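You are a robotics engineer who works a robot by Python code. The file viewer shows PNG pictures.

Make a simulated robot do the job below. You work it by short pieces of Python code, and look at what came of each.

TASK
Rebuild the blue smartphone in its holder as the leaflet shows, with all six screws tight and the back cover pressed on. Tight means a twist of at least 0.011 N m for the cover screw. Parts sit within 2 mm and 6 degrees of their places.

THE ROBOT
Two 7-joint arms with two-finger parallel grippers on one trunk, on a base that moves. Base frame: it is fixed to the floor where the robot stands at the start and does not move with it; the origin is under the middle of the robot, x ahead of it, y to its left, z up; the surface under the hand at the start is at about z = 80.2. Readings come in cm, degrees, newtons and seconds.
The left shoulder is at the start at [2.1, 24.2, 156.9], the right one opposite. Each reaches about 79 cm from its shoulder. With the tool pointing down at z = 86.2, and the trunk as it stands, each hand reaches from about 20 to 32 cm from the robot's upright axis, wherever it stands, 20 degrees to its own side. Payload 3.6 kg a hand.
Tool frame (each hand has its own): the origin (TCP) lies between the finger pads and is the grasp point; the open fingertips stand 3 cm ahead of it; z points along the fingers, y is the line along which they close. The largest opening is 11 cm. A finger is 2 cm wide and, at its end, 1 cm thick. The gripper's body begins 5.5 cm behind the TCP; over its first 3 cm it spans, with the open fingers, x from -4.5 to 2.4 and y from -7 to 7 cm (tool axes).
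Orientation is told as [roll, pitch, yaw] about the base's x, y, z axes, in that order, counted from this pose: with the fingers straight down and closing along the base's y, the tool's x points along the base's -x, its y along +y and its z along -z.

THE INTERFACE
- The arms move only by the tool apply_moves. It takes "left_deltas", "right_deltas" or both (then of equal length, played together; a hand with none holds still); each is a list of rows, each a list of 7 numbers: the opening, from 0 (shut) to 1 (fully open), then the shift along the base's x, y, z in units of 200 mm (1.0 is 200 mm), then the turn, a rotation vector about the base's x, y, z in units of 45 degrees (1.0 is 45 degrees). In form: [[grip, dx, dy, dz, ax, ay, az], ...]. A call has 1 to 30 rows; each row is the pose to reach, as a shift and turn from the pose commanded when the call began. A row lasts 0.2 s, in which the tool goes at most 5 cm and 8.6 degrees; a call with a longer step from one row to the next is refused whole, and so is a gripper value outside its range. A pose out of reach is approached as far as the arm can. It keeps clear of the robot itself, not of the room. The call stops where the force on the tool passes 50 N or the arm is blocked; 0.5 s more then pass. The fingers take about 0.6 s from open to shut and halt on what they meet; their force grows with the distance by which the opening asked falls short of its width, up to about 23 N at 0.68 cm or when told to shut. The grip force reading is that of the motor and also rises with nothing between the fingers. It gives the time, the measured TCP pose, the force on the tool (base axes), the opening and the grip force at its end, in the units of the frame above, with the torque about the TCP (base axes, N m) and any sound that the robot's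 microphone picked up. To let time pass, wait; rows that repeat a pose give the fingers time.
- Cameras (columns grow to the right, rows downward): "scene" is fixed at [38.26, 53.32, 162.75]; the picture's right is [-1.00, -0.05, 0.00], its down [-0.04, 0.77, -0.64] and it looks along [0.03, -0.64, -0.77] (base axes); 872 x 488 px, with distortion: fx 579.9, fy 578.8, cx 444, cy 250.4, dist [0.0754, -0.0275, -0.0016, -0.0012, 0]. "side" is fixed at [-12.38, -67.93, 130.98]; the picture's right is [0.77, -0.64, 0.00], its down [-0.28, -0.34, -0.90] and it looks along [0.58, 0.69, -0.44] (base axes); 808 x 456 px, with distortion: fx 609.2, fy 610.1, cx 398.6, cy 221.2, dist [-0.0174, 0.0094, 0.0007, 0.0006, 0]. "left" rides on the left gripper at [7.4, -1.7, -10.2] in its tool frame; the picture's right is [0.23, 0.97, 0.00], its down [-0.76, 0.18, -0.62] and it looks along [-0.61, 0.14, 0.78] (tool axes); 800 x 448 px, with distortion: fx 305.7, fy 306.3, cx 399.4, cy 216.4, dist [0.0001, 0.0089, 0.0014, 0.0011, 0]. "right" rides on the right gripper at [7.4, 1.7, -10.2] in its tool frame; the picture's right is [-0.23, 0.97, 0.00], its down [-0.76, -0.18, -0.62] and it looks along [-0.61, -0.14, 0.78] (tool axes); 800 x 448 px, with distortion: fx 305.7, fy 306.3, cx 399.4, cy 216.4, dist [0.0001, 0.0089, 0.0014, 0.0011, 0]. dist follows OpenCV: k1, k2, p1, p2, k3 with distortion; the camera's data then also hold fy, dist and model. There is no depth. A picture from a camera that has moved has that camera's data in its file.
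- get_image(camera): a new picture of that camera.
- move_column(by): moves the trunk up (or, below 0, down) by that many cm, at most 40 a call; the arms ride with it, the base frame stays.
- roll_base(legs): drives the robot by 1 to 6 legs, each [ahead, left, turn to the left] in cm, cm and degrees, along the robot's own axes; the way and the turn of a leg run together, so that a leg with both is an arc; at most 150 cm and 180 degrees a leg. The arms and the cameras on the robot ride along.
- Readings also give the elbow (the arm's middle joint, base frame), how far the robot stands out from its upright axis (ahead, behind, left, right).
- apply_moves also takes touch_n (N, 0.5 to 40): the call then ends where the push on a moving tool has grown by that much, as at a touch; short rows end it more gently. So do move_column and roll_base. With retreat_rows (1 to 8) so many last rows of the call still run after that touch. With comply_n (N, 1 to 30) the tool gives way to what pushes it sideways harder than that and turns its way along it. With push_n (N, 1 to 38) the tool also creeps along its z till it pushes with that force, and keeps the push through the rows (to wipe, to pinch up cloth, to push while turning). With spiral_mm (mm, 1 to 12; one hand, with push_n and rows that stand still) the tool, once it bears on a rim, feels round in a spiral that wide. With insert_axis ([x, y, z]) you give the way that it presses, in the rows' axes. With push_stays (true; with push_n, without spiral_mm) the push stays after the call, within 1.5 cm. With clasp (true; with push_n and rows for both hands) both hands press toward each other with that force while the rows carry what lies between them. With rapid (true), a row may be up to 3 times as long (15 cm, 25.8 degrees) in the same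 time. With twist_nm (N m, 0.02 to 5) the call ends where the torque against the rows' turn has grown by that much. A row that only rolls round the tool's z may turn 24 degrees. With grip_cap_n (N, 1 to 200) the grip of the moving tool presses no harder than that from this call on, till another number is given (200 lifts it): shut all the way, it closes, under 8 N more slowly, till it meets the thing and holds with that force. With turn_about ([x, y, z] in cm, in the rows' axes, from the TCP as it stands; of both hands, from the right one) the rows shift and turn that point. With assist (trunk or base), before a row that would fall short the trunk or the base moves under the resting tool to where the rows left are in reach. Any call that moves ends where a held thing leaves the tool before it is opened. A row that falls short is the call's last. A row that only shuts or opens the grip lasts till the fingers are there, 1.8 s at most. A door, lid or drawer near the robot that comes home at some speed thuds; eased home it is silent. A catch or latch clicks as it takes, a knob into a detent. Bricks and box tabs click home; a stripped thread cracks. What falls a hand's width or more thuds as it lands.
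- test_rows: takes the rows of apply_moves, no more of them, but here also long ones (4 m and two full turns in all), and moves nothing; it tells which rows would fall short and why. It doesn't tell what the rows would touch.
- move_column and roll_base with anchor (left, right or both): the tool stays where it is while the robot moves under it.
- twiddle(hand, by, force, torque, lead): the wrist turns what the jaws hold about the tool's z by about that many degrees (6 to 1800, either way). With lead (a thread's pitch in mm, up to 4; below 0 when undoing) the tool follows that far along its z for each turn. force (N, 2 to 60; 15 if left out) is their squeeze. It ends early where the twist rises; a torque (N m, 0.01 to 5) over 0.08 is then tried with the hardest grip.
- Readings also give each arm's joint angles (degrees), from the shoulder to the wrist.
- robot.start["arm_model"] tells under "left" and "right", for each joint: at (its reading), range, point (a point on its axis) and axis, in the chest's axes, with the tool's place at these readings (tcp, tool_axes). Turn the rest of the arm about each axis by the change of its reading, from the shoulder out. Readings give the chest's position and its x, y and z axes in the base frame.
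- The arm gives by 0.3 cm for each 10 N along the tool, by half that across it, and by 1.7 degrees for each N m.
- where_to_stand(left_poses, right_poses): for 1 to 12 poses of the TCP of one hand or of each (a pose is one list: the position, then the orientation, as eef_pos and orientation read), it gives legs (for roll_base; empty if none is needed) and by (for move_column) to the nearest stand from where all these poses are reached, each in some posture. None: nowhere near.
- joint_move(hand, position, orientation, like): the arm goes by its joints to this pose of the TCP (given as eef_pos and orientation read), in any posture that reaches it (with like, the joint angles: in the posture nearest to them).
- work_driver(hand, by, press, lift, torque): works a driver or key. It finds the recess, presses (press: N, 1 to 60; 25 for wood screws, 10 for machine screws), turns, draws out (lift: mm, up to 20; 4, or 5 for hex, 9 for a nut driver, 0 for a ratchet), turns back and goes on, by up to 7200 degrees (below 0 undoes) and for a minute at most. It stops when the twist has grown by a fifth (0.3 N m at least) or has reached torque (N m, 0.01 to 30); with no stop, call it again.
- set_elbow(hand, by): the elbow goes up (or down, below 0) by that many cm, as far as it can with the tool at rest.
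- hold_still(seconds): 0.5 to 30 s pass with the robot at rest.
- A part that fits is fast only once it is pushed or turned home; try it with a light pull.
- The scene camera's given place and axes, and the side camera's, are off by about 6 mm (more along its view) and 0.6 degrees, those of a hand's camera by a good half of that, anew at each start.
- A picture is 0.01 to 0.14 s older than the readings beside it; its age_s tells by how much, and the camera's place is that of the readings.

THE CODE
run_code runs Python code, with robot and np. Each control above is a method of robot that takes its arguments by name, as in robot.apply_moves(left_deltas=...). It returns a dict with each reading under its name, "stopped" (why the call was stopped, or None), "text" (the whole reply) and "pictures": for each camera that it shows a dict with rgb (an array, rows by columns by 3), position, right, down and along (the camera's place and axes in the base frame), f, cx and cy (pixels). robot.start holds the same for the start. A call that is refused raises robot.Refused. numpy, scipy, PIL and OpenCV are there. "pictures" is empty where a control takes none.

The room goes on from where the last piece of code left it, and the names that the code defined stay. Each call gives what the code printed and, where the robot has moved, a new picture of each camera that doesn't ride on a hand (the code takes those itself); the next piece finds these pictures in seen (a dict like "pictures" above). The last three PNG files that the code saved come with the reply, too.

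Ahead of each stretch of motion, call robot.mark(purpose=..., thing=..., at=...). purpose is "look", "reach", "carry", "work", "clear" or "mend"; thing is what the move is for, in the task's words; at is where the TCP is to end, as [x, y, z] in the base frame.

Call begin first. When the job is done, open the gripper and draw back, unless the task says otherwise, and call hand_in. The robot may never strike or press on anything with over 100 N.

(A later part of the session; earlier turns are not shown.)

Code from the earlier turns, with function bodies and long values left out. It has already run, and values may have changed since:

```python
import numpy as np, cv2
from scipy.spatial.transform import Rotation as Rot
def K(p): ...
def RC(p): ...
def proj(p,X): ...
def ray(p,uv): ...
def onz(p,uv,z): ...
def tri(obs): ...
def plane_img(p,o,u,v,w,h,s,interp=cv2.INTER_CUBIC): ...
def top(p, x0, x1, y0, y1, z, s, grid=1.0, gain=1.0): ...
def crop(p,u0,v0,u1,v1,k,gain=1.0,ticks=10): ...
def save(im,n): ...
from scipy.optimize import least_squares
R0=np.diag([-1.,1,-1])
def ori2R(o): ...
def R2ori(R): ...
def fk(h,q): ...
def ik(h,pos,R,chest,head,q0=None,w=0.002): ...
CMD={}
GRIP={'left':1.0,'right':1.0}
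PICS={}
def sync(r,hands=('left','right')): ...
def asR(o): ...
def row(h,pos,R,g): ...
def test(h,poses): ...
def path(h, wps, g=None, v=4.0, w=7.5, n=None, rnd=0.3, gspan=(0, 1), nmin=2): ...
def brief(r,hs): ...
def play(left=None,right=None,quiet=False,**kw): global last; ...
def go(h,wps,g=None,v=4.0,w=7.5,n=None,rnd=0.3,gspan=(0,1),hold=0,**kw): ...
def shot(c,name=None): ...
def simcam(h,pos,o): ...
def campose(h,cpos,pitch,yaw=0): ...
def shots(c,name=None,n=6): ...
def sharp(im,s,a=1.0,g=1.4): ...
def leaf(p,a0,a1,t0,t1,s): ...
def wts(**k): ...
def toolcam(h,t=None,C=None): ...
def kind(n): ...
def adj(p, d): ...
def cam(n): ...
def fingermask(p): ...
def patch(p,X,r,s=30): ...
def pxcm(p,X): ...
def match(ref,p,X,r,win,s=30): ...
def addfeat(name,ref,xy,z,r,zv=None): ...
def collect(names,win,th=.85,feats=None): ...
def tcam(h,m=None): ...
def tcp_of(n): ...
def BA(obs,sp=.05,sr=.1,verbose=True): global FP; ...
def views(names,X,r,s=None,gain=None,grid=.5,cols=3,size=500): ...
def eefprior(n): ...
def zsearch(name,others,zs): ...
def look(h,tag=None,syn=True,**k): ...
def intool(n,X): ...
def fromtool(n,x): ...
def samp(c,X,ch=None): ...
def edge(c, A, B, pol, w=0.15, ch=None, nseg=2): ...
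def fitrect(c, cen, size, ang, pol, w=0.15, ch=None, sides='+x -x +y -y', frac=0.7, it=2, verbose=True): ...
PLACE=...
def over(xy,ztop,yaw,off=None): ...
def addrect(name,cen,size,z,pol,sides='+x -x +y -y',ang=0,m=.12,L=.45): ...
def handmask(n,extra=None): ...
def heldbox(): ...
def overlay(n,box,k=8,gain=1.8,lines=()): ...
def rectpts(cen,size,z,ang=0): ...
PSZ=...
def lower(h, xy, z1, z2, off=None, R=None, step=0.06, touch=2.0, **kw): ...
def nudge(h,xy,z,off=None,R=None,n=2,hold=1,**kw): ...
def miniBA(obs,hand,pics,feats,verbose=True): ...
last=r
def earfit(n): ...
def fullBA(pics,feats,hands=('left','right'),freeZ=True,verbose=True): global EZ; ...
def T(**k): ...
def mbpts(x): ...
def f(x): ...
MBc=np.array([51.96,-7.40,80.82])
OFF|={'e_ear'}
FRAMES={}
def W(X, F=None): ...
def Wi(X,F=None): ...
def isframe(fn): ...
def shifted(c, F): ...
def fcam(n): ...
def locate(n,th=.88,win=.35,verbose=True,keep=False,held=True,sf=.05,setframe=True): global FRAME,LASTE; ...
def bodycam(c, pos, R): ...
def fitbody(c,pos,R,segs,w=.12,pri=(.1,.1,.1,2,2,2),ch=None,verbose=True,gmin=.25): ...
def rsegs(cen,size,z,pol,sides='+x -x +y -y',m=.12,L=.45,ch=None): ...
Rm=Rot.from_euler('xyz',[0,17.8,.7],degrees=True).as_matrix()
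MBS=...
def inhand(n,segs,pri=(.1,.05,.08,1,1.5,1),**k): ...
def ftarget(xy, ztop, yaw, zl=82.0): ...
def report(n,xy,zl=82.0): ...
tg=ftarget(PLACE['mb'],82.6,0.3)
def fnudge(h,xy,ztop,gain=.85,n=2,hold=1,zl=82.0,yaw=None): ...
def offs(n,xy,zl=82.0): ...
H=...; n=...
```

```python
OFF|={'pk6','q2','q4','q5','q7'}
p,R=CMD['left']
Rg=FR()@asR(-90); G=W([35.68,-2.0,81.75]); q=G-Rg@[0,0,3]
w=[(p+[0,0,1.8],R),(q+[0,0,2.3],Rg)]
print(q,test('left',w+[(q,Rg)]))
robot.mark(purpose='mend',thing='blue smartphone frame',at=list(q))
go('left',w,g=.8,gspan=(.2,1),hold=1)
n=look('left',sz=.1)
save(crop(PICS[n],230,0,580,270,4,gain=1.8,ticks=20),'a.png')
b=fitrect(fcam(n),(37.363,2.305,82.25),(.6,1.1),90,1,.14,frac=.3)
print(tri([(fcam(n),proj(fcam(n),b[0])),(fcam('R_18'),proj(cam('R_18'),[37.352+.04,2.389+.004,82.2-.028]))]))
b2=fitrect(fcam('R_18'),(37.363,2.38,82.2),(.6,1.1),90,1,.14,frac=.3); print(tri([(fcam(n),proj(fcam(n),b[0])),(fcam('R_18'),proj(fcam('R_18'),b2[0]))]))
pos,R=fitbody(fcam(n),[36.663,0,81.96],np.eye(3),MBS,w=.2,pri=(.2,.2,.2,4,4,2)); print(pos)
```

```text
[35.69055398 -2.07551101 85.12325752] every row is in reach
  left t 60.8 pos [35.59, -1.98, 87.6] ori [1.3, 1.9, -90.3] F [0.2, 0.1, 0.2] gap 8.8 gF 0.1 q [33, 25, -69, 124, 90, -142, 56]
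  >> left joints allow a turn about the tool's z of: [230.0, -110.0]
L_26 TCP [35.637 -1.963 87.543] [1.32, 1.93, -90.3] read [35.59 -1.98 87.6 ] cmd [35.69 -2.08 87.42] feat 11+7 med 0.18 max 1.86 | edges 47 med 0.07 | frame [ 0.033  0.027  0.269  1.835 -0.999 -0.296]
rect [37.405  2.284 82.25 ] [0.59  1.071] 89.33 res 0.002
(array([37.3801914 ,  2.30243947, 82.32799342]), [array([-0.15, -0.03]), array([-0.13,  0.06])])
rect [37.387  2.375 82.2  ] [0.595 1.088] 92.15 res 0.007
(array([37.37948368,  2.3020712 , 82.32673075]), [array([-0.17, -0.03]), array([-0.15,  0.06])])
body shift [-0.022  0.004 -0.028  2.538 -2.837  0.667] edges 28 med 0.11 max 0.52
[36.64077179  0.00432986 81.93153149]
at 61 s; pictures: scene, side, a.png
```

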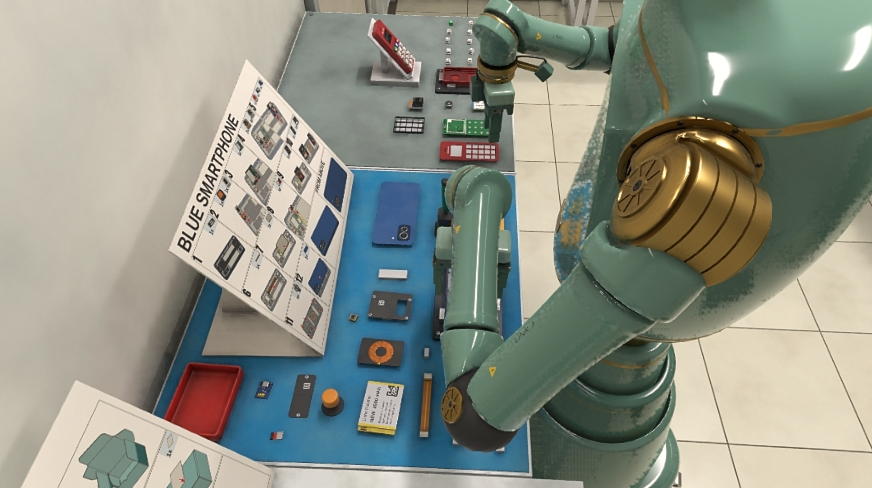

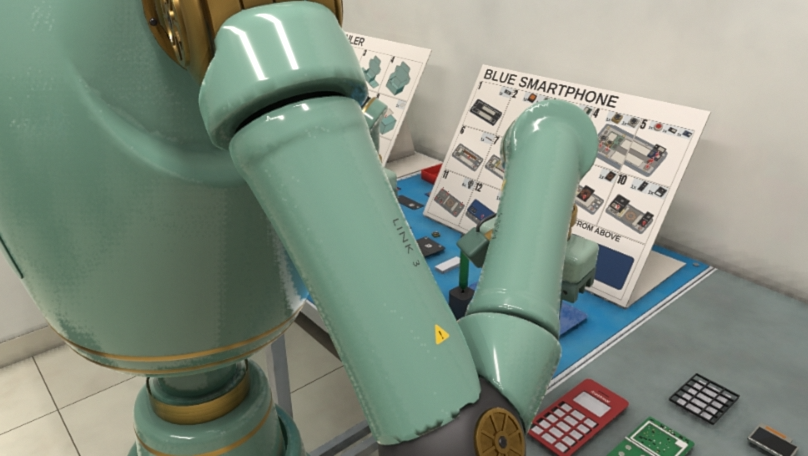

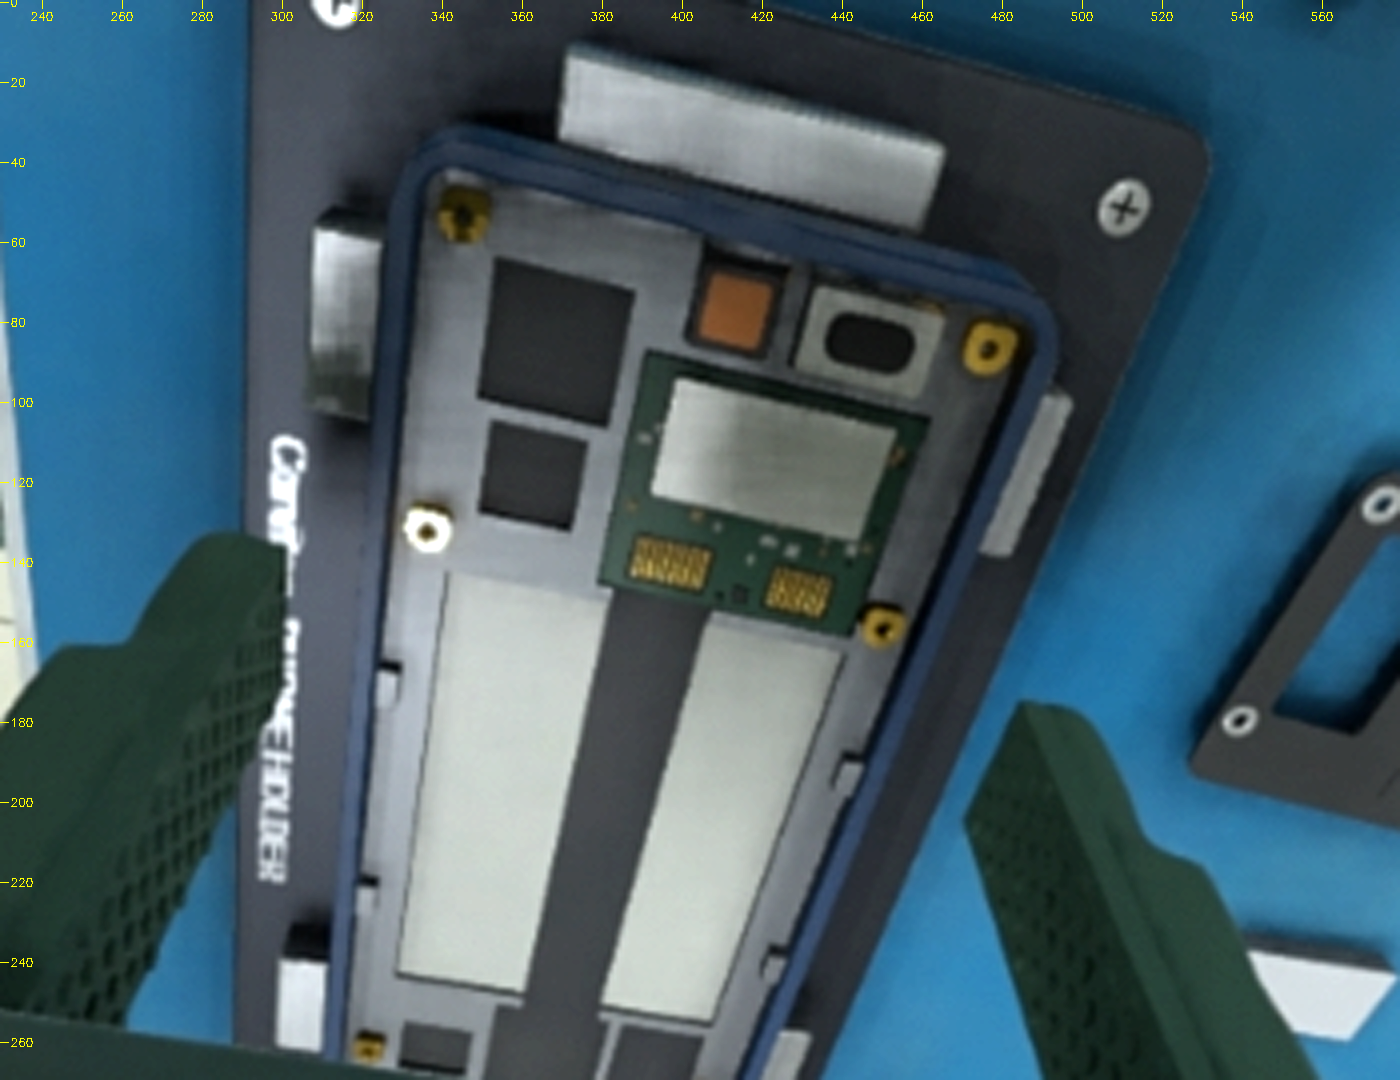

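```python
FRAME=(FRAMES['L_26']+FRAMES['L_25'])/2
Rg=FR()@asR(-90); G=W([35.68,-2.0,81.75]); q=G-Rg@[0,0,3]
go('left',[(q,Rg)],v=1.2,hold=1)
play(left=[(q,Rg,0.0),(q,Rg,0.0)],grip_cap_n=10)
n=look('left',sz=.1)
```

```text
left t 62.3 pos [35.64, -2.17, 84.97] ori [0.8, 2.0, -90.2] F [0.0, 1.0, 0.8] gap 8.8 gF 0.0 q [28, 24, -67, 120, 82, -136, 48]
  >> left joints allow a turn about the tool's z of: [220.0, -150.0]
  left t 63.6 pos [35.61, -2.2, 85.0] ori [0.8, 2.0, -90.2] F [0.8, 1.1, 1.6] gap 7.68 gF 9.0 q [28, 24, -67, 120, 82, -136, 48]
  >> left_mean force: [0.28, 0.36, 0.69]
  >> right_mean force: [0.01, -0.26, -0.08]
  >> left joints allow a turn about the tool's z of: [220.0, -150.0]
L_27 TCP [35.626 -2.117 84.977] [0.83, 2.01, -90.25] read [35.61 -2.2  85.  ] cmd [35.69 -2.07 85.12] feat 10+5 med 0.18 max 2.07 | edges 40 med 0.06 | frame [-0.005 -0.001  0.243  1.729 -1.262 -0.319]
at 64 s; pictures: scene, side
```

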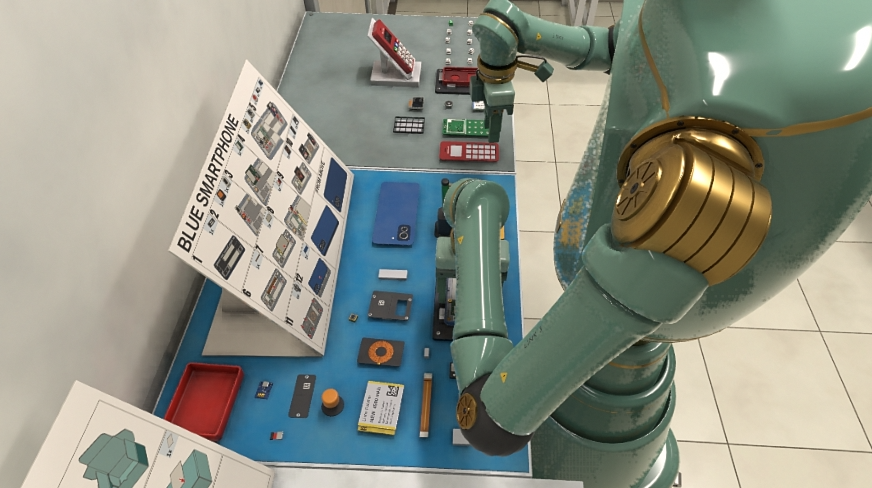

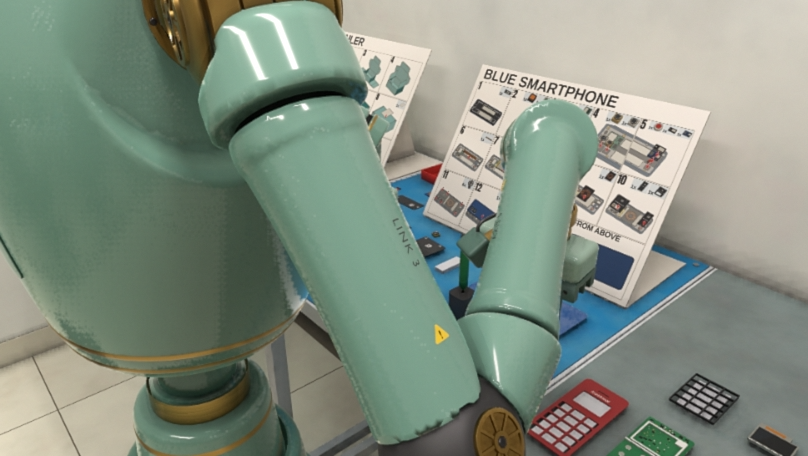

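```python
p,R=CMD['left']; pt=Wi(p); Rt=FR().T@R; print(pt,R2ori(Rt))
Rm_=Rot.from_euler('z',.3,degrees=True).as_matrix()@R
pl=[(p+[-.04,0,0],Rm_,0.0)]
for a in (.15,.4,.7,.95,1.1,1.1,1.1):
    pl.append((p+(pt-p)*min(a,1)*np.array([1,1,0])+[-.04*(1-min(a,1)),0,(pt-p)[2]*a],Rot.from_rotvec(Rot.from_matrix(Rt@Rm_.T).as_rotvec()*min(a,1)).as_matrix()@Rm_,0.0))
play(left=pl); print(last['left_ft_torque'])
FRAME=np.zeros(6)
n=look('left',sz=.2,sf=.1,syn=False)
```

```text
[35.67401067 -2.03686744 84.65107034] [ -0.42428378   0.28054761 -89.9591431 ]
  left t 65.3 pos [35.8, -2.1, 84.69] ori [-0.1, 0.6, -89.8] F [-0.2, -3.6, -0.1] gap 7.68 gF 9.7 q [28, 25, -66, 120, 80, -133, 45]
  >> left_mean force: [-0.7, -2.88, 0.18]
  >> right_mean force: [0.12, -0.19, 0.37]
  >> left joints allow a turn about the tool's z of: [220.0, -150.0]
[-0.04, 0.04, 0.01]
L_28 TCP [35.688 -2.024 84.691] [-0.13, 0.58, -89.87] read [35.8  -2.1  84.69] cmd [35.67 -2.04 84.62] feat 10+5 med 0.19 max 2.05 | edges 40 med 0.08 | frame [ 0.024  0.025  0.042 -0.008 -0.148  0.023]
at 65 s; pictures: scene, side
```

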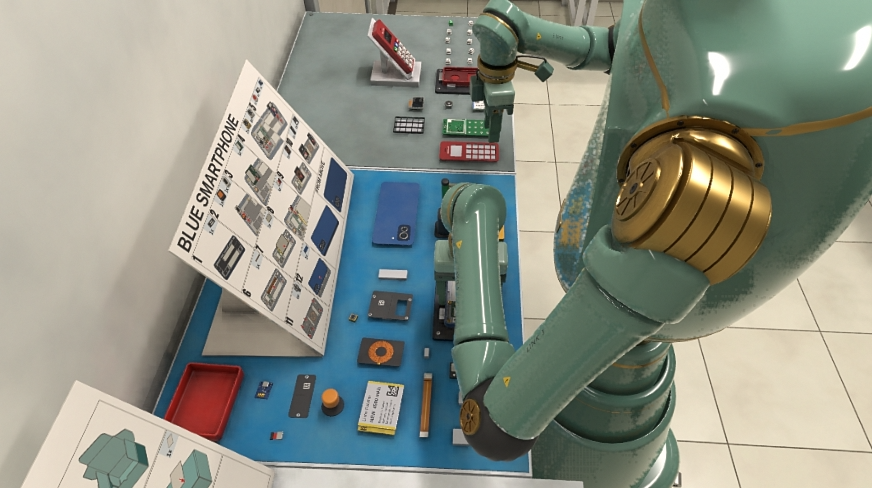

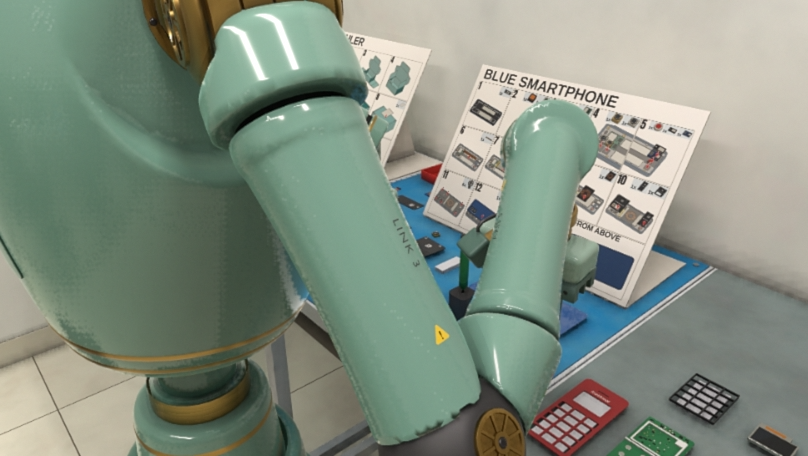

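```python
save(np.hstack([crop(PICS['L_19'],492,200,532,240,12,gain=1.8,ticks=5),crop(PICS['L_10'],213,203,253,243,12,gain=1.8,ticks=5),crop(PICS['L1'],448,116,488,156,12,gain=1.8,ticks=5)]),'a.png')
X=np.array([29.4,10.3,81.0]); 
cl=[]
for m in ('R_14','L_22','L_23','L_26','L_9','L_1','L5','0scene','0side','R_15'):
    uv=proj(cam(m),X); print(m,uv.round(0))
ims=[]
for m,r_,k in (('R_14',25,10),('0scene',12.5,20),('0side',12.5,20)):
    u,v=proj(cam(m),X); ims.append(crop(PICS[m],int(u-r_),int(v-r_),int(u-r_)+int(2*r_),int(v-r_)+int(2*r_),k,ticks=5))
save(np.hstack(ims),'b.png')
```

```text
R_14 [538. 232.]
L_22 [654.  57.]
L_23 [653.  55.]
L_26 [ 274. -263.]
L_9 [278. -97.]
L_1 [347. 272.]
L5 [334. 235.]
0scene [507. 369.]
0side [285. 259.]
R_15 [547. 241.]
at 65 s; pictures: a.png, b.png
```

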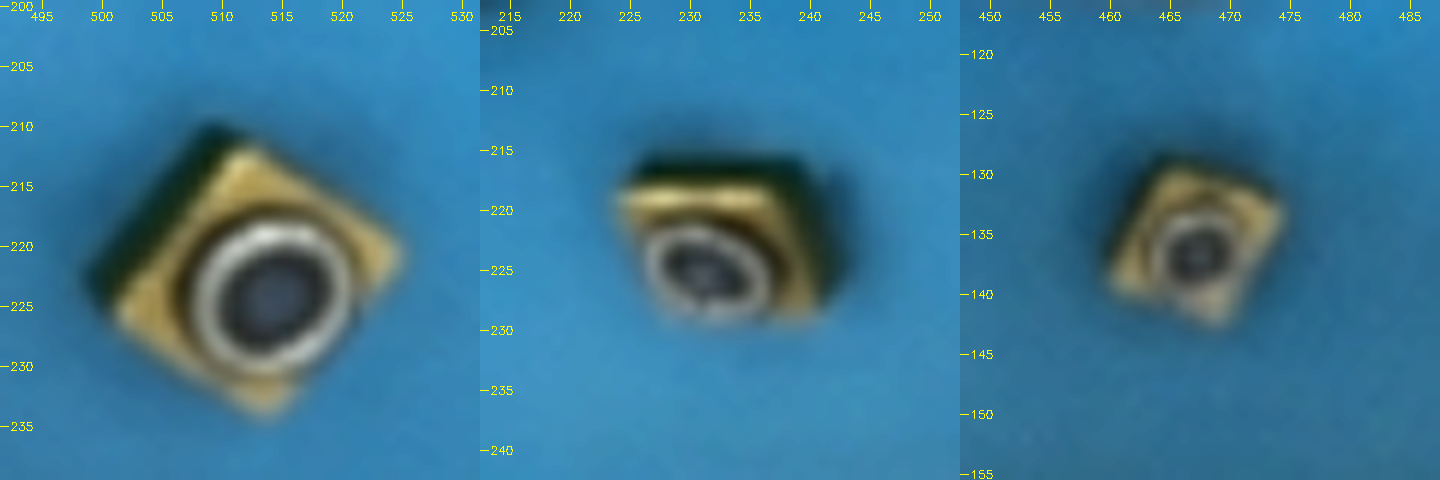

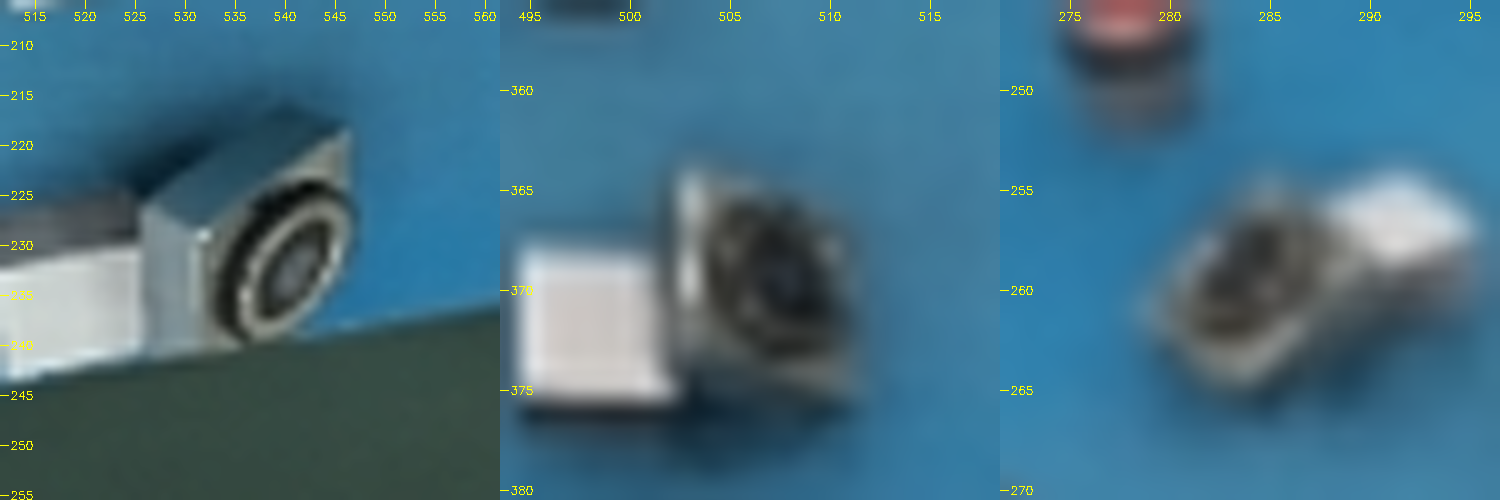

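```python
Lc=T(L_19=(514.3,224.2),L_10=(231.3,225.3),L1=(467.3,136.7))
g1=T(L_19=(511.3,211.2),L_10=(223.4,218.4),L1=(464.6,129.2))
g2=T(L_19=(525.3,220.7),L_10=(236.7,218.4),L1=(474.8,132.8))
g3=T(L_19=(513.8,234.7),L_10=(241.3,229.4),L1=(469.7,142.8))
g4=T(L_19=(500.8,226),L1=(459.5,139.3))
gb=T(L_19=(509,209.5),L_10=(226,215.3)); gb2=onz(cam('L_19'),(498.2,222.8),gb[2]); print(gb2)
print([np.degrees(np.arctan2(*(b-a)[1::-1])).round(1) for a,b in((g1,g2),(g2,g3),(g4,g3),(g1,g4))],[np.linalg.norm(b-a).round(2) for a,b in((g1,g2),(g2,g3),(g4,g3),(g1,g4))])
print('big')
T(R_14=(540,232.5),_0scene=(508,368.8),_0side=(283.8,258.5))
T(R_14=(531.3,228.5),_0scene=(502.6,363.7),_0side=(290,258.3))
T(R_14=(546.8,218.2),_0scene=(510.3,366.5),_0side=(283.3,264.8))
T(_0scene=(511.3,375.5),_0side=(278,261))
T(_0scene=(502.6,372.5),_0side=(285,254.3))
```

```text
[54.9   1.44 80.84] [[-0.1, -0.0], [-0.0, 0.0], [0.1, 0.0]]
[54.15  1.05 80.6 ] [[0.1, -0.0], [-0.0, -0.1], [-0.1, 0.1]]
[54.52  2.2  80.65] [[0.4, -0.7], [0.4, 0.4], [-0.3, 0.0]]
[55.68  1.83 80.65] [[0.3, 0.1], [0.1, 0.0], [-0.2, -0.1]]
[55.21  0.62 80.83] [[0.0, 0.1], [-0.0, -0.0]]
[54.18  1.08 80.18] [[0.0, -0.2], [0.1, 0.1]]
[55.24125943  0.70984537 80.17707949]
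[np.float64(72.3), np.float64(-17.3), np.float64(68.7), np.float64(-22.2)] [np.float64(1.2), np.float64(1.22), np.float64(1.31), np.float64(1.16)]
big
[29.23 10.28 81.17] [[0.8, 0.3], [-0.3, 0.0], [0.1, 0.2]]
[29.97  9.51 81.31] [[-0.3, 0.0], [0.3, 0.1], [0.2, -0.1]]
[28.65  9.52 80.57] [[-0.9, 0.3], [0.6, -0.0], [0.2, 0.0]]
[28.61 11.12 80.61] [[0.2, 0.1], [0.2, -0.1]]
[30.01 11.09 81.38] [[0.3, 0.2], [0.4, -0.1]]
at 65 s; pictures: none, as the robot has not moved
```

```python
LT=T(_0scene=(246.5,60),_0side=(712,110)); LBR=T(_0scene=(353,173),_0side=(623,306),_0left=(91,128.5),_0right=(417,215)); LBL=T(_0scene=(322.5,354.5),_0side=(424,214),_0left=(385,178),_0right=(711,155)); LTL=T(S1=(168.5,249.5),D1=(484.3,65))
ln=np.cross(LBR-LBL,LTL-LBL); ln/=np.linalg.norm(ln); print(ln)
def leafclear(pos,o):
    R=asR(o); pts=[[x,y,z] for x in(-4.5,2.4) for y in(-7,7) for z in(-5.5,-8.5)]+[[x,y,3] for x in(-1,1) for y in(-2,2)]+[[5*np.cos(a),5*np.sin(a),z] for a in np.arange(0,6.28,.5) for z in(-12,-16)]+[[x,y,z] for x in(6,10.5) for y in(-4,1) for z in(-9,-14)]
    X=np.array(pts)@R.T+pos; d=(X-LBL)@ln; side=X[:,1]-(LBL[1]+(X[:,2]-LBL[2])*(LTL[1]-LBL[1])/(LTL[2]-LBL[2]))
    return np.where(side>0,np.where(d>0,np.hypot(d,side),side),d).min().round(2)
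GC=np.array([54.89,1.44,80.63]); Rg=asR(-18); q=GC-Rg@[.2,0,2.76]; print(q,leafclear(q,Rg))
p,R=CMD['left']; p=p+[0,-.05,-.03]
w=[(p+[0,0,3.2],R),((47,1,88),-45),(q+[0,0,2.5],Rg)]
print(test('left',w+[(q,Rg)]))
robot.mark(purpose='clear',thing='blue smartphone frame',at=list(p+[0,0,3]))
play(left=[(p,R,0.0),(p,R,.78),(p,R,.78)])
FRAME=np.zeros(6); n=look('left',sz=.1,sf=.1)
p,R=CMD['left']; w[0]=(p+[0,0,3.2],R)
robot.mark(purpose='reach',thing='gold rear camera',at=list(q))
go('left',w,g=.18,gspan=(.3,1),hold=1)
n=look('left')
save(crop(PICS[n],330,90,480,230,8,gain=1.8),'a.png')
fitrect(cam(n),GC,(1.15,1.15),-18,-1,.15,ch=[1,0,-.3])
```

```text
[ 74.77 -32.79 106.57] [[-0.7, -1.3], [-1.2, 1.3]]
[ 59.67 -32.95  80.82] [[0.5, 1.2], [0.9, -0.7], [-1.1, -0.5], [0.1, 0.5]]
[58.64  8.8  80.62] [[0.1, 0.2], [-1.0, -0.4], [-0.6, 0.8], [-1.7, -0.1]]
[ 73.73   9.   106.4 ] [[-0.3, -0.4], [-0.2, 0.2]]
[-0.86284479 -0.01889769  0.50511558]
[55.0802113  1.3781966 83.39     ] 1.71
every row is in reach
  left t 66.3 pos [35.82, -2.11, 84.61] ori [-0.4, 0.5, -89.9] F [0.3, -0.3, 0.5] gap 8.59 gF 0.2 q [28, 25, -66, 120, 81, -133, 44]
  >> left_mean force: [0.1, -0.4, 0.2]
  >> right_mean force: [-0.37, 0.35, 0.11]
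  >> left joints allow a turn about the tool's z of: [220.0, -150.0]
L_29 TCP [35.787 -2.033 84.596] [-0.36, 0.54, -89.94] read [35.82 -2.11 84.61] cmd [35.67 -2.09 84.59] feat 10+5 med 0.13 max 2.07 | edges 40 med 0.06 | frame [ 0.021  0.027 -0.017 -0.164 -0.017 -0.02 ]
  left t 69.5 pos [55.2, 1.19, 86.07] ori [0.1, 0.1, -17.7] F [0.2, -0.6, -0.2] gap 3.41 gF 0.1 q [39, 23, -48, 92, 83, -124, 82]
  >> left joints allow a turn about the tool's z of: [250.0, -90.0]
L_30 TCP [55.131  1.284 85.971] [0.16, 0.09, -17.74] read [55.2   1.19 86.07] cmd [55.08  1.38 85.89] feat 3+0 med 0.45 max 0.56
rect [54.931  1.455 80.63 ] [1.214 1.226] -18.1 res 0.003
at 70 s; pictures: scene, side, a.png
```

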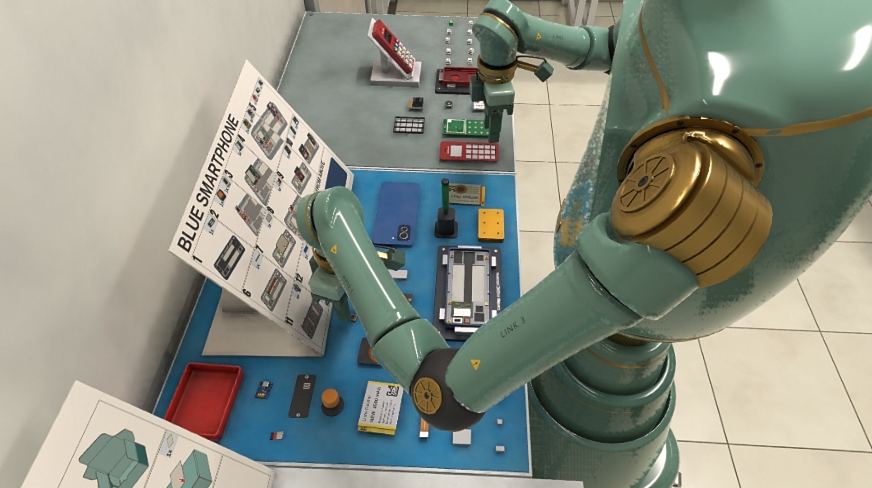

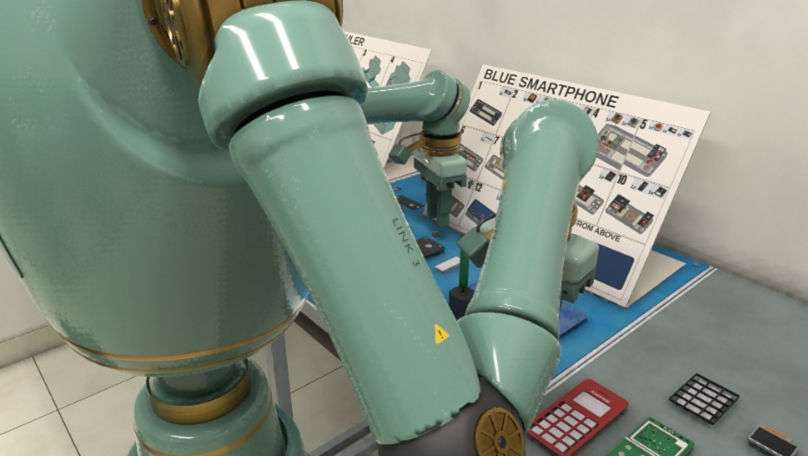

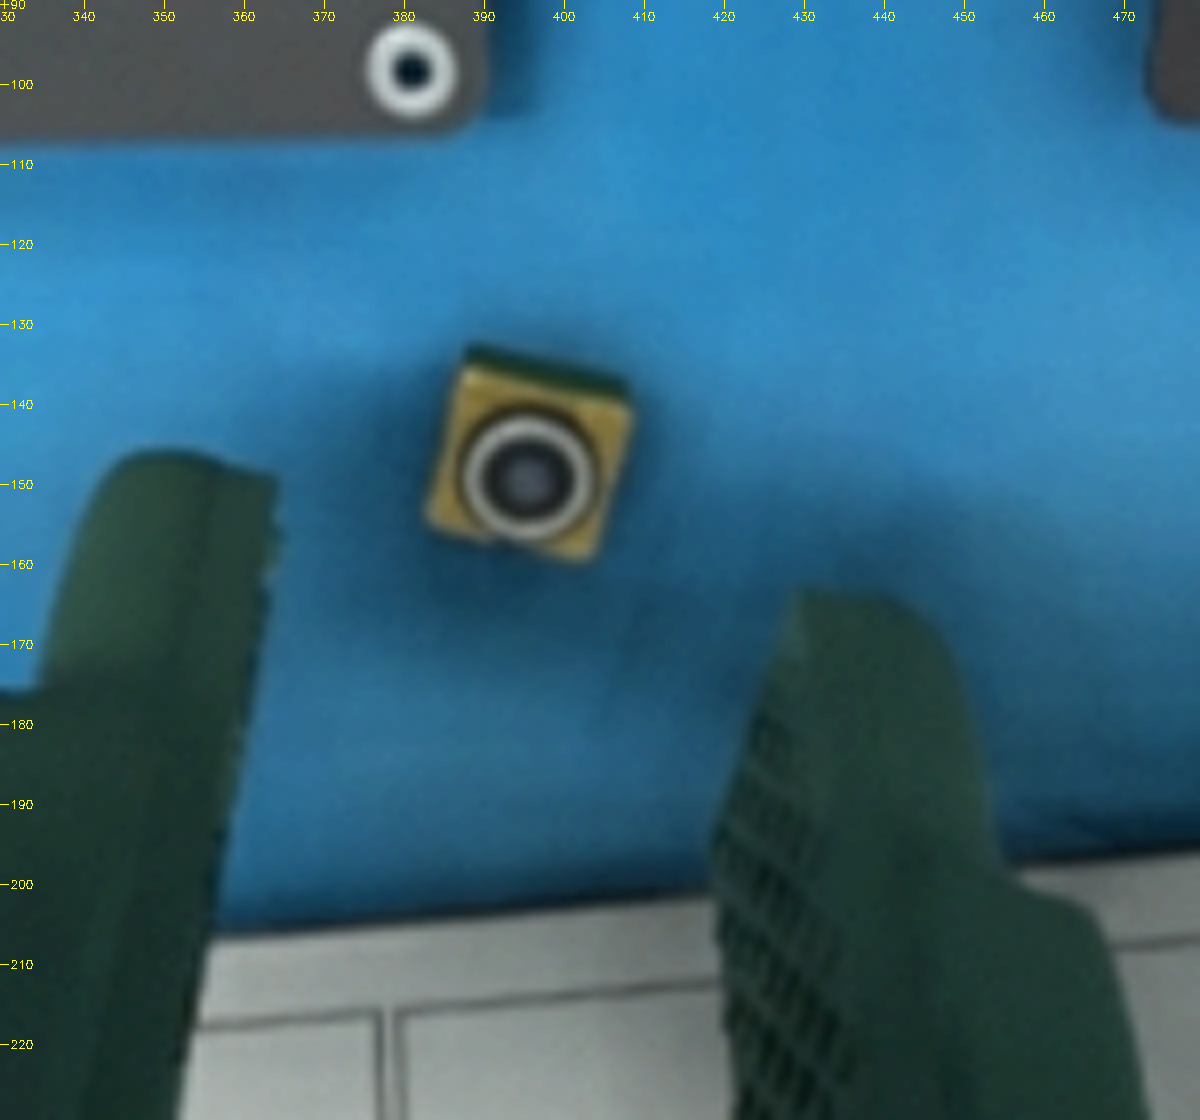

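```python
FRAME=np.array([.021,.026,0,0,0,0.])
GC=np.array([54.925,1.455,80.63]); Rg=asR(-18.1); q=GC-Rg@[.2,0,2.76]
go('left',[(q+[0,0,.8],Rg),(q,Rg)],v=1.3,g=.18,hold=1)
n=look('left')
c=fitrect(cam(n),GC,(1.2,1.2),-18,-1,.15,ch=[1,0,-.3]); print(intool(n,c[0]))
save(crop(PICS[n],330,110,480,230,7,gain=1.8),'a.png')
```

```text
left t 71.3 pos [55.04, 1.44, 83.55] ori [-0.4, -0.3, -18.2] F [0.5, 0.0, -0.5] gap 2.0 gF 0.1 q [37, 22, -48, 89, 78, -118, 77]
  >> left joints allow a turn about the tool's z of: [250.0, -120.0]
L_31 TCP [55.019  1.526 83.448] [-0.32, -0.2, -18.27] read [55.04  1.44 83.55] cmd [55.12  1.39 83.39] feat 3+0 med 0.44 max 0.59
rect [54.943  1.44  80.63 ] [1.217 1.242] -18.43 res 0.005
[ 0.05467831 -0.08949486  2.81795831]
at 71 s; pictures: scene, side, a.png
```

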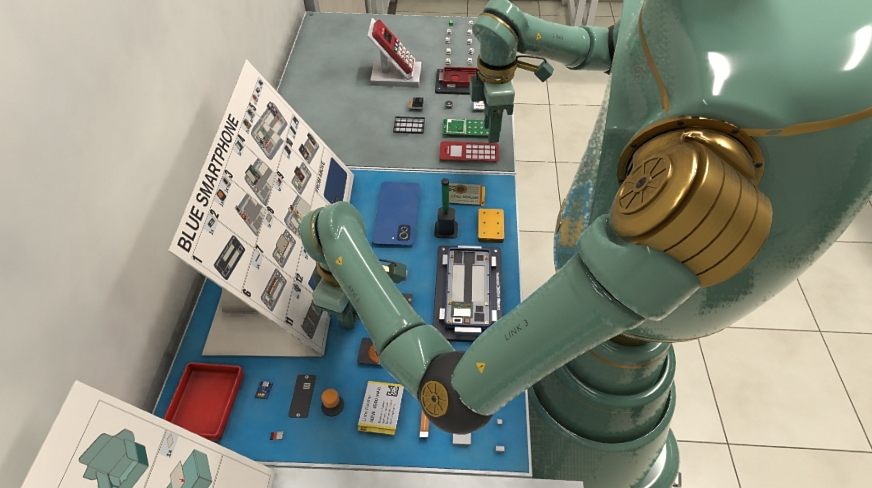

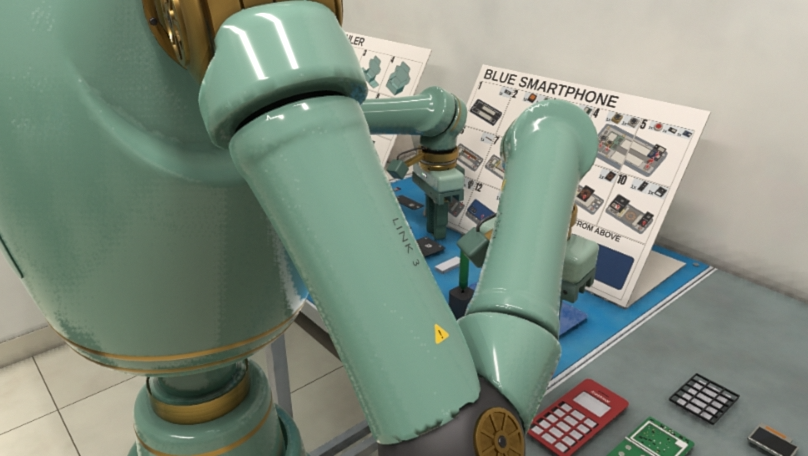

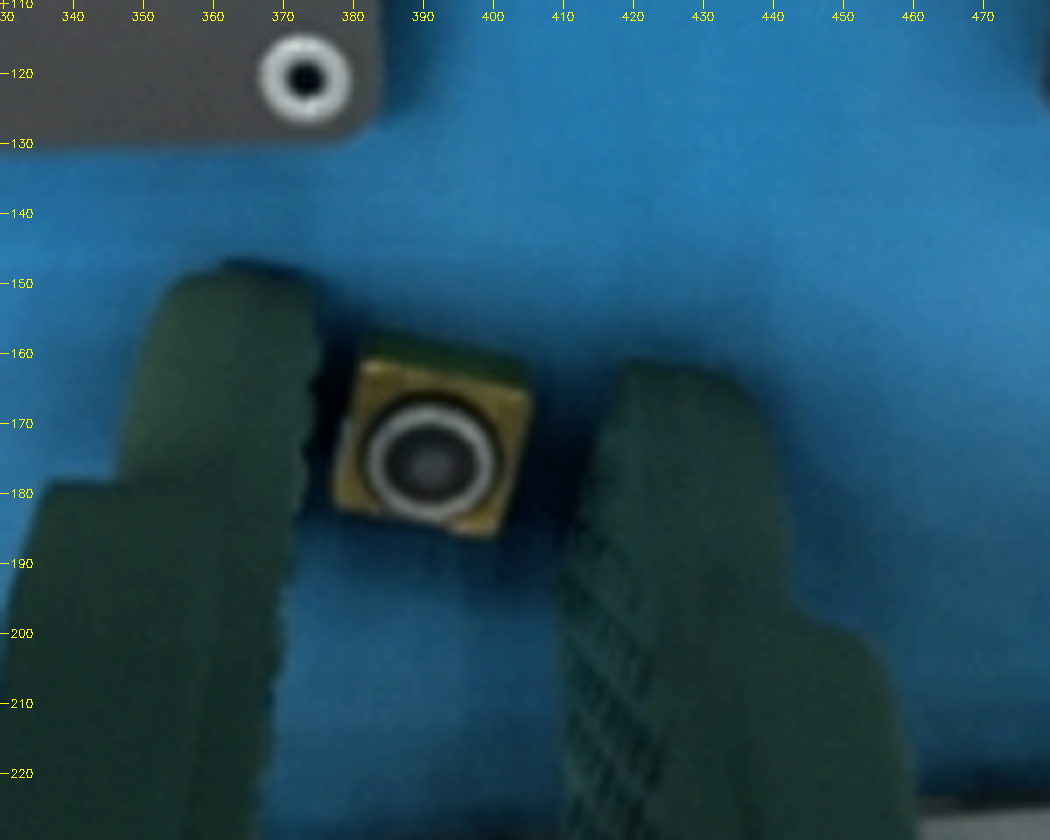

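```python
p,R=CMD['left']; q=p+R@np.array([-.16,-.07,.05])
play(left=[(q,R,GRIP['left']),(q,R,GRIP['left']),(q,R,0.0),(q,R,0.0)],grip_cap_n=8)
n=look('left')
c=fitrect(cam(n),GC+[.02,0,0],(1.2,1.2),-18,-1,.15,ch=[1,0,-.3],sides='+x -x +y'); print(intool(n,c[0]))
H=dict(hand='left',top=np.r_[intool(n,c[0])[0],.007,intool(n,c[0])[2]],h=.47,size=(1.15,1.15)); ngrip=n
def ring(c,cen,r,pol,w=.08,ch=None,skip=()):
    cen=np.array(cen,float)
    for it in range(2):
        A=[];b=[]
        for a in np.arange(0,360,22.5):
            if any(lo<=a<=hi for lo,hi in skip): continue
            nn=np.array([np.cos(np.radians(a)),np.sin(np.radians(a)),0]); d=np.array([nn[1],-nn[0],0]); m=cen+nn*r
            P_,g=edge(c,m-d*r*.1,m+d*r*.1,pol,w,ch,1)[0]; A.append([nn[0],nn[1],1]); b.append((P_-m)@nn)
        s=least_squares(lambda x:np.array(A)@x-b,np.zeros(3),loss='soft_l1',f_scale=.01); cen[:2]+=s.x[:2]; r+=s.x[2]
    return cen,r,np.abs(s.fun).max()
def bcam(n):
    # hand camera in tool coordinates turned upright (x back toward the camera is -x, z up)
    t=tcam(kind(n)); t['rgb']=PICS[n]['rgb']; return bodycam(t,np.zeros(3),R0)
for m in ('L_30','L_31',n): print(m,ring(cam(m),GC+[0,0,.21],.34,1))
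print('tool',R0@ring(bcam(n),R0@(H['top']-[0,0,.21]),.34,1)[0])
if 1.05<last['left_finger_gap']<1.25:
    tg=ftarget(PLACE['c2'],82.06+.35+.47,0)
    robot.mark(purpose='carry',thing='gold rear camera',at=list(tg[0]-[0,0,.5]))
    go('left',[(q+[0,0,3.3],R),((42,0,87.5),-5),(tg[0]+[0,0,1.3],0),tg],v=3,hold=2)
    OFF|={'e_mb'}
    n=look('left'); report(n,PLACE['c2'])
    print('tool',R0@ring(bcam(n),R0@(H['top']-[0,0,.21]),.34,1)[0])
    save(overlay(n,(320,100,500,230),8,1.9,[(W(rectpts(PLACE[k],PSZ[k],82.06)),(255,0,0)) for k in ('c1','c2','mb')]),'a.png')
```

```text
left t 72.7 pos [55.14, 1.22, 83.32] ori [-0.3, -0.2, -18.2] F [0.6, -1.0, 0.6] gap 1.15 gF 9.2 q [38, 22, -48, 88, 78, -118, 76]
  >> left_mean force: [-0.21, 0.14, 0.11]
  >> right_mean force: [0.21, -0.15, 0.21]
  >> left joints allow a turn about the tool's z of: [250.0, -120.0]
L_32 TCP [55.233  1.317 83.35 ] [-0.24, -0.1, -18.18] read [55.14  1.22 83.32] cmd [55.15  1.41 83.4 ] feat 3+0 med 0.23 max 0.58
rect [54.944  1.402 80.63 ] [1.237 1.2  ] -18.76 res 0.003
[0.30599494 0.00238848 2.71980762]
L_30 (array([54.92658367,  1.45045203, 80.84      ]), np.float64(0.31729334667131714), np.float64(0.003733766702298757))
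L_31 (array([54.94049904,  1.44741617, 80.84      ]), np.float64(0.32335721778558507), np.float64(0.006790512070007523))
L_32 (array([54.93727848,  1.41357711, 80.84      ]), np.float64(0.32316618287797744), np.float64(0.010066805980870236))
tool [0.31371909 0.01032898 2.50980762]
  left t 75.6 pos [34.06, -0.31, 85.69] ori [-0.1, -0.2, -0.1] F [0.5, 0.2, -0.4] gap 1.15 gF 9.7 q [24, 28, -64, 127, 81, -137, 137]
  >> left_mean force: [0.02, 0.07, 0.09]
  >> right_mean force: [-0.15, -0.31, 0.24]
  >> left joints allow a turn about the tool's z of: [310.0, -60.0]
L_33 TCP [34.107 -0.234 85.719] [-0.09, -0.18, -0.14] read [34.06 -0.31 85.69] cmd [34.1  -0.26 85.6 ] feat 7+8 med 0.36 max 1.58 | edges 47 med 0.06 | frame [ 0.052  0.006 -0.001  0.042 -0.052  0.042]
part top (frame) [33.762 -0.234 82.998] off [-0.009  0.046] ori (frame) [-0.13 -0.13 -0.19]
tool [0.31122986 0.01189879 2.50980762]
at 76 s; pictures: scene, side, a.png
```

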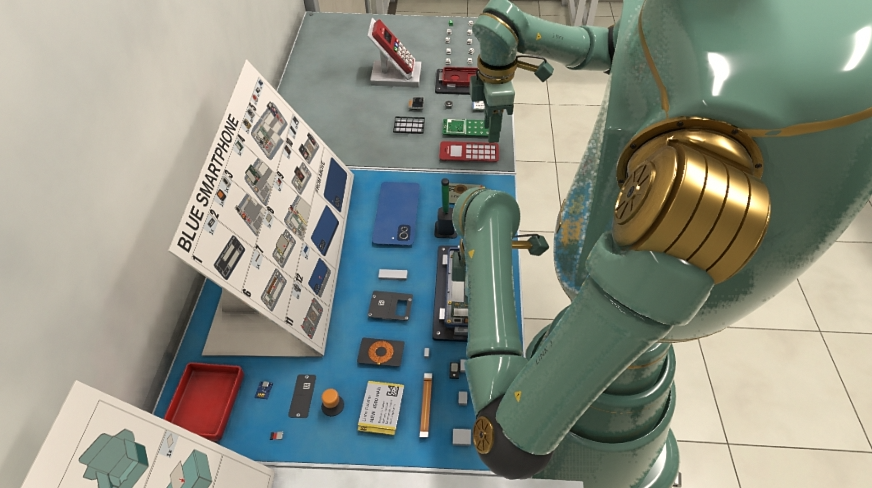

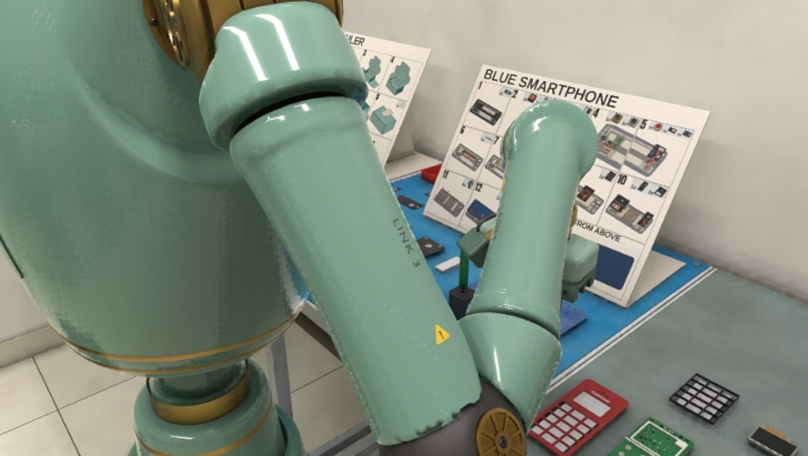

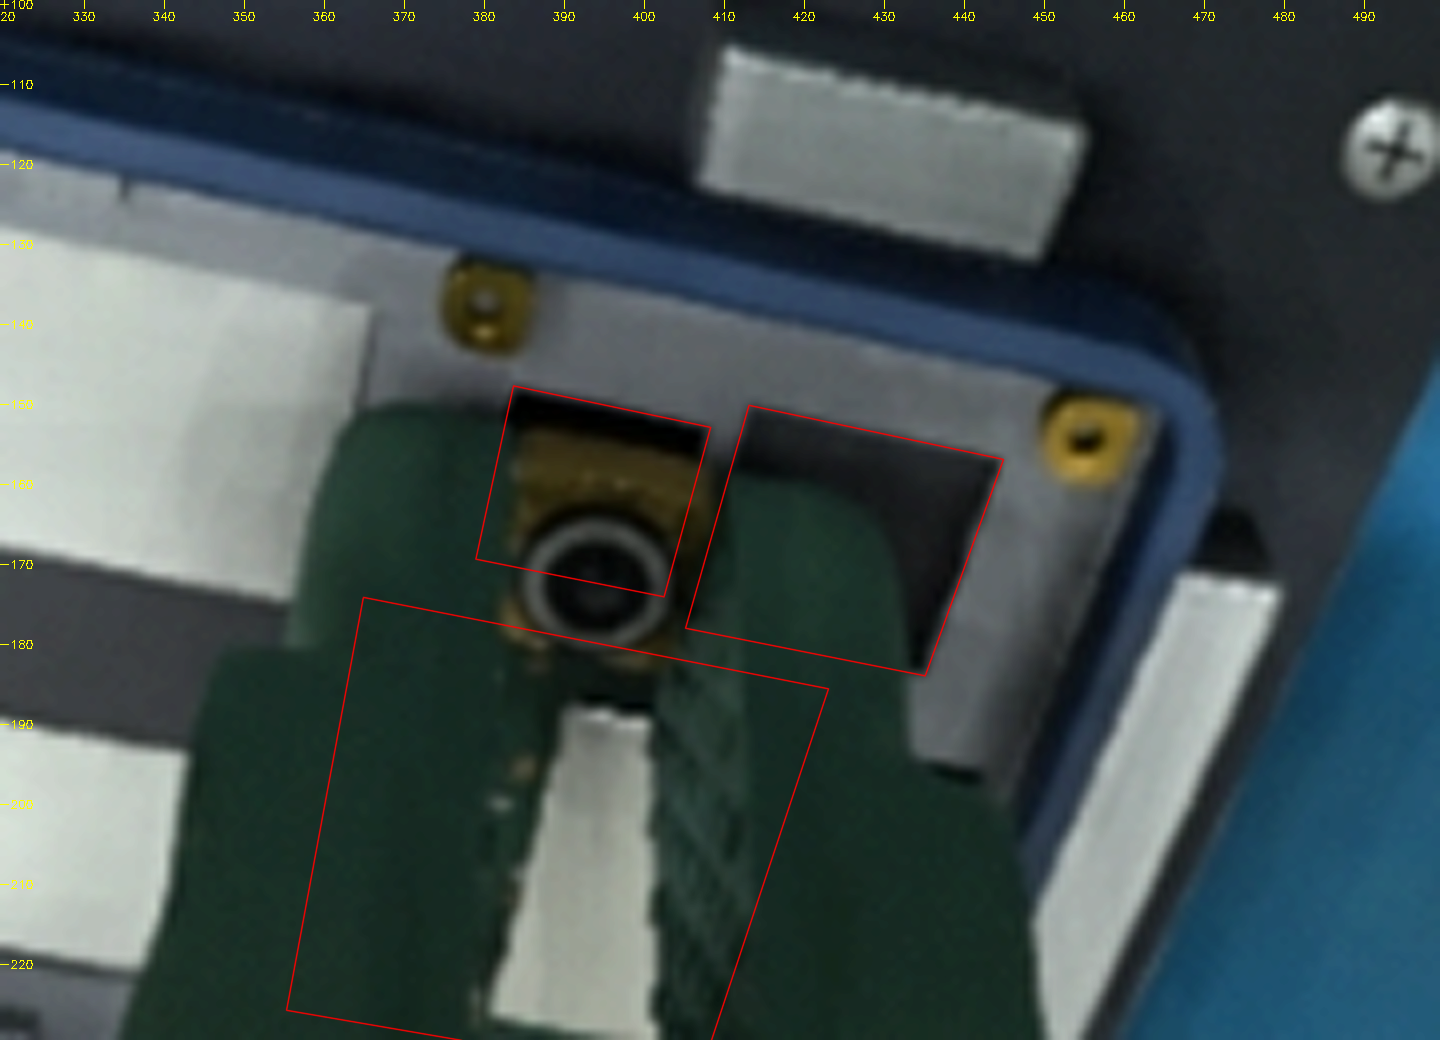

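```python
H['top']=np.array([.311,.01,2.72])
def seat(h,xy,z1,z2,**k):
    fnudge(h,xy,z1,gain=.8,n=2,hold=1)
    n=look(h,**k); report(n,xy)
    if np.abs(offs(n,xy)).max()>.045:
        fnudge(h,xy,z1-.02,gain=.8,n=2,hold=1); n=look(h,**k); report(n,xy)
    p,R=CMD[h]; q=W([xy[0],xy[1],82.0])+[0,0,z2-82.0]-R@H['top']; d=q-p; d[:2]*=.7
    play(**{h:[(p+d*[1,1,a],R,GRIP[h]) for a in (.2,.6,1,1,1)]})
    n=look(h,syn=False,**k); report(n,xy); return n
n=seat('left',PLACE['c2'],82.06+.47+.1,81.89+.47-.04)
print('tool',R0@ring(bcam(n),R0@(H['top']-[0,0,.21]),.34,1)[0])
save(overlay(n,(320,100,500,230),8,1.9,[(W(rectpts(PLACE[k],PSZ[k],82.06)),(255,0,0)) for k in ('c1','c2','mb')]),'a.png')
```

```text
delta [ 0.011 -0.039 -0.368]
  left t 76.7 pos [34.05, -0.26, 85.34] ori [-0.1, -0.2, -0.1] F [-0.7, -0.6, -0.2] gap 1.15 gF 9.0 q [23, 27, -64, 126, 80, -136, 136]
  >> left joints allow a turn about the tool's z of: [310.0, -70.0]
L_34 TCP [34.076 -0.273 85.303] [-0.12, -0.17, -0.17] read [34.05 -0.26 85.34] cmd [34.12 -0.27 85.35] feat 8+8 med 0.36 max 1.66 | edges 44 med 0.05 | frame [ 0.05   0.007 -0.001  0.072 -0.063  0.075]
part top (frame) [33.73  -0.271 82.579] off [-0.041  0.009] ori (frame) [-0.19 -0.1  -0.24]
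  left t 77.7 pos [34.15, -0.31, 85.1] ori [-0.1, -0.1, -0.2] F [-0.2, 0.9, 3.5] gap 1.15 gF 8.9 q [23, 27, -64, 126, 79, -135, 135]
  >> left_mean force: [0.38, 0.72, 3.9]
  >> right_mean force: [0.0, -0.06, -0.48]
  >> left joints allow a turn about the tool's z of: [310.0, -70.0]
L_35 TCP [34.094 -0.299 85.12 ] [-0.1, -0.12, -0.24] read [34.15 -0.31 85.1 ] cmd [34.1  -0.28 85.04] feat 8+8 med 0.35 max 1.77 | edges 45 med 0.05 | frame [ 0.035 -0.003 -0.001  0.103 -0.076  0.025]
part top (frame) [33.756 -0.288 82.394] off [-0.014 -0.008] ori (frame) [-0.21 -0.04 -0.27]
tool [0.31130624 0.01153028 2.51      ]
at 78 s; pictures: scene, side, a.png
```

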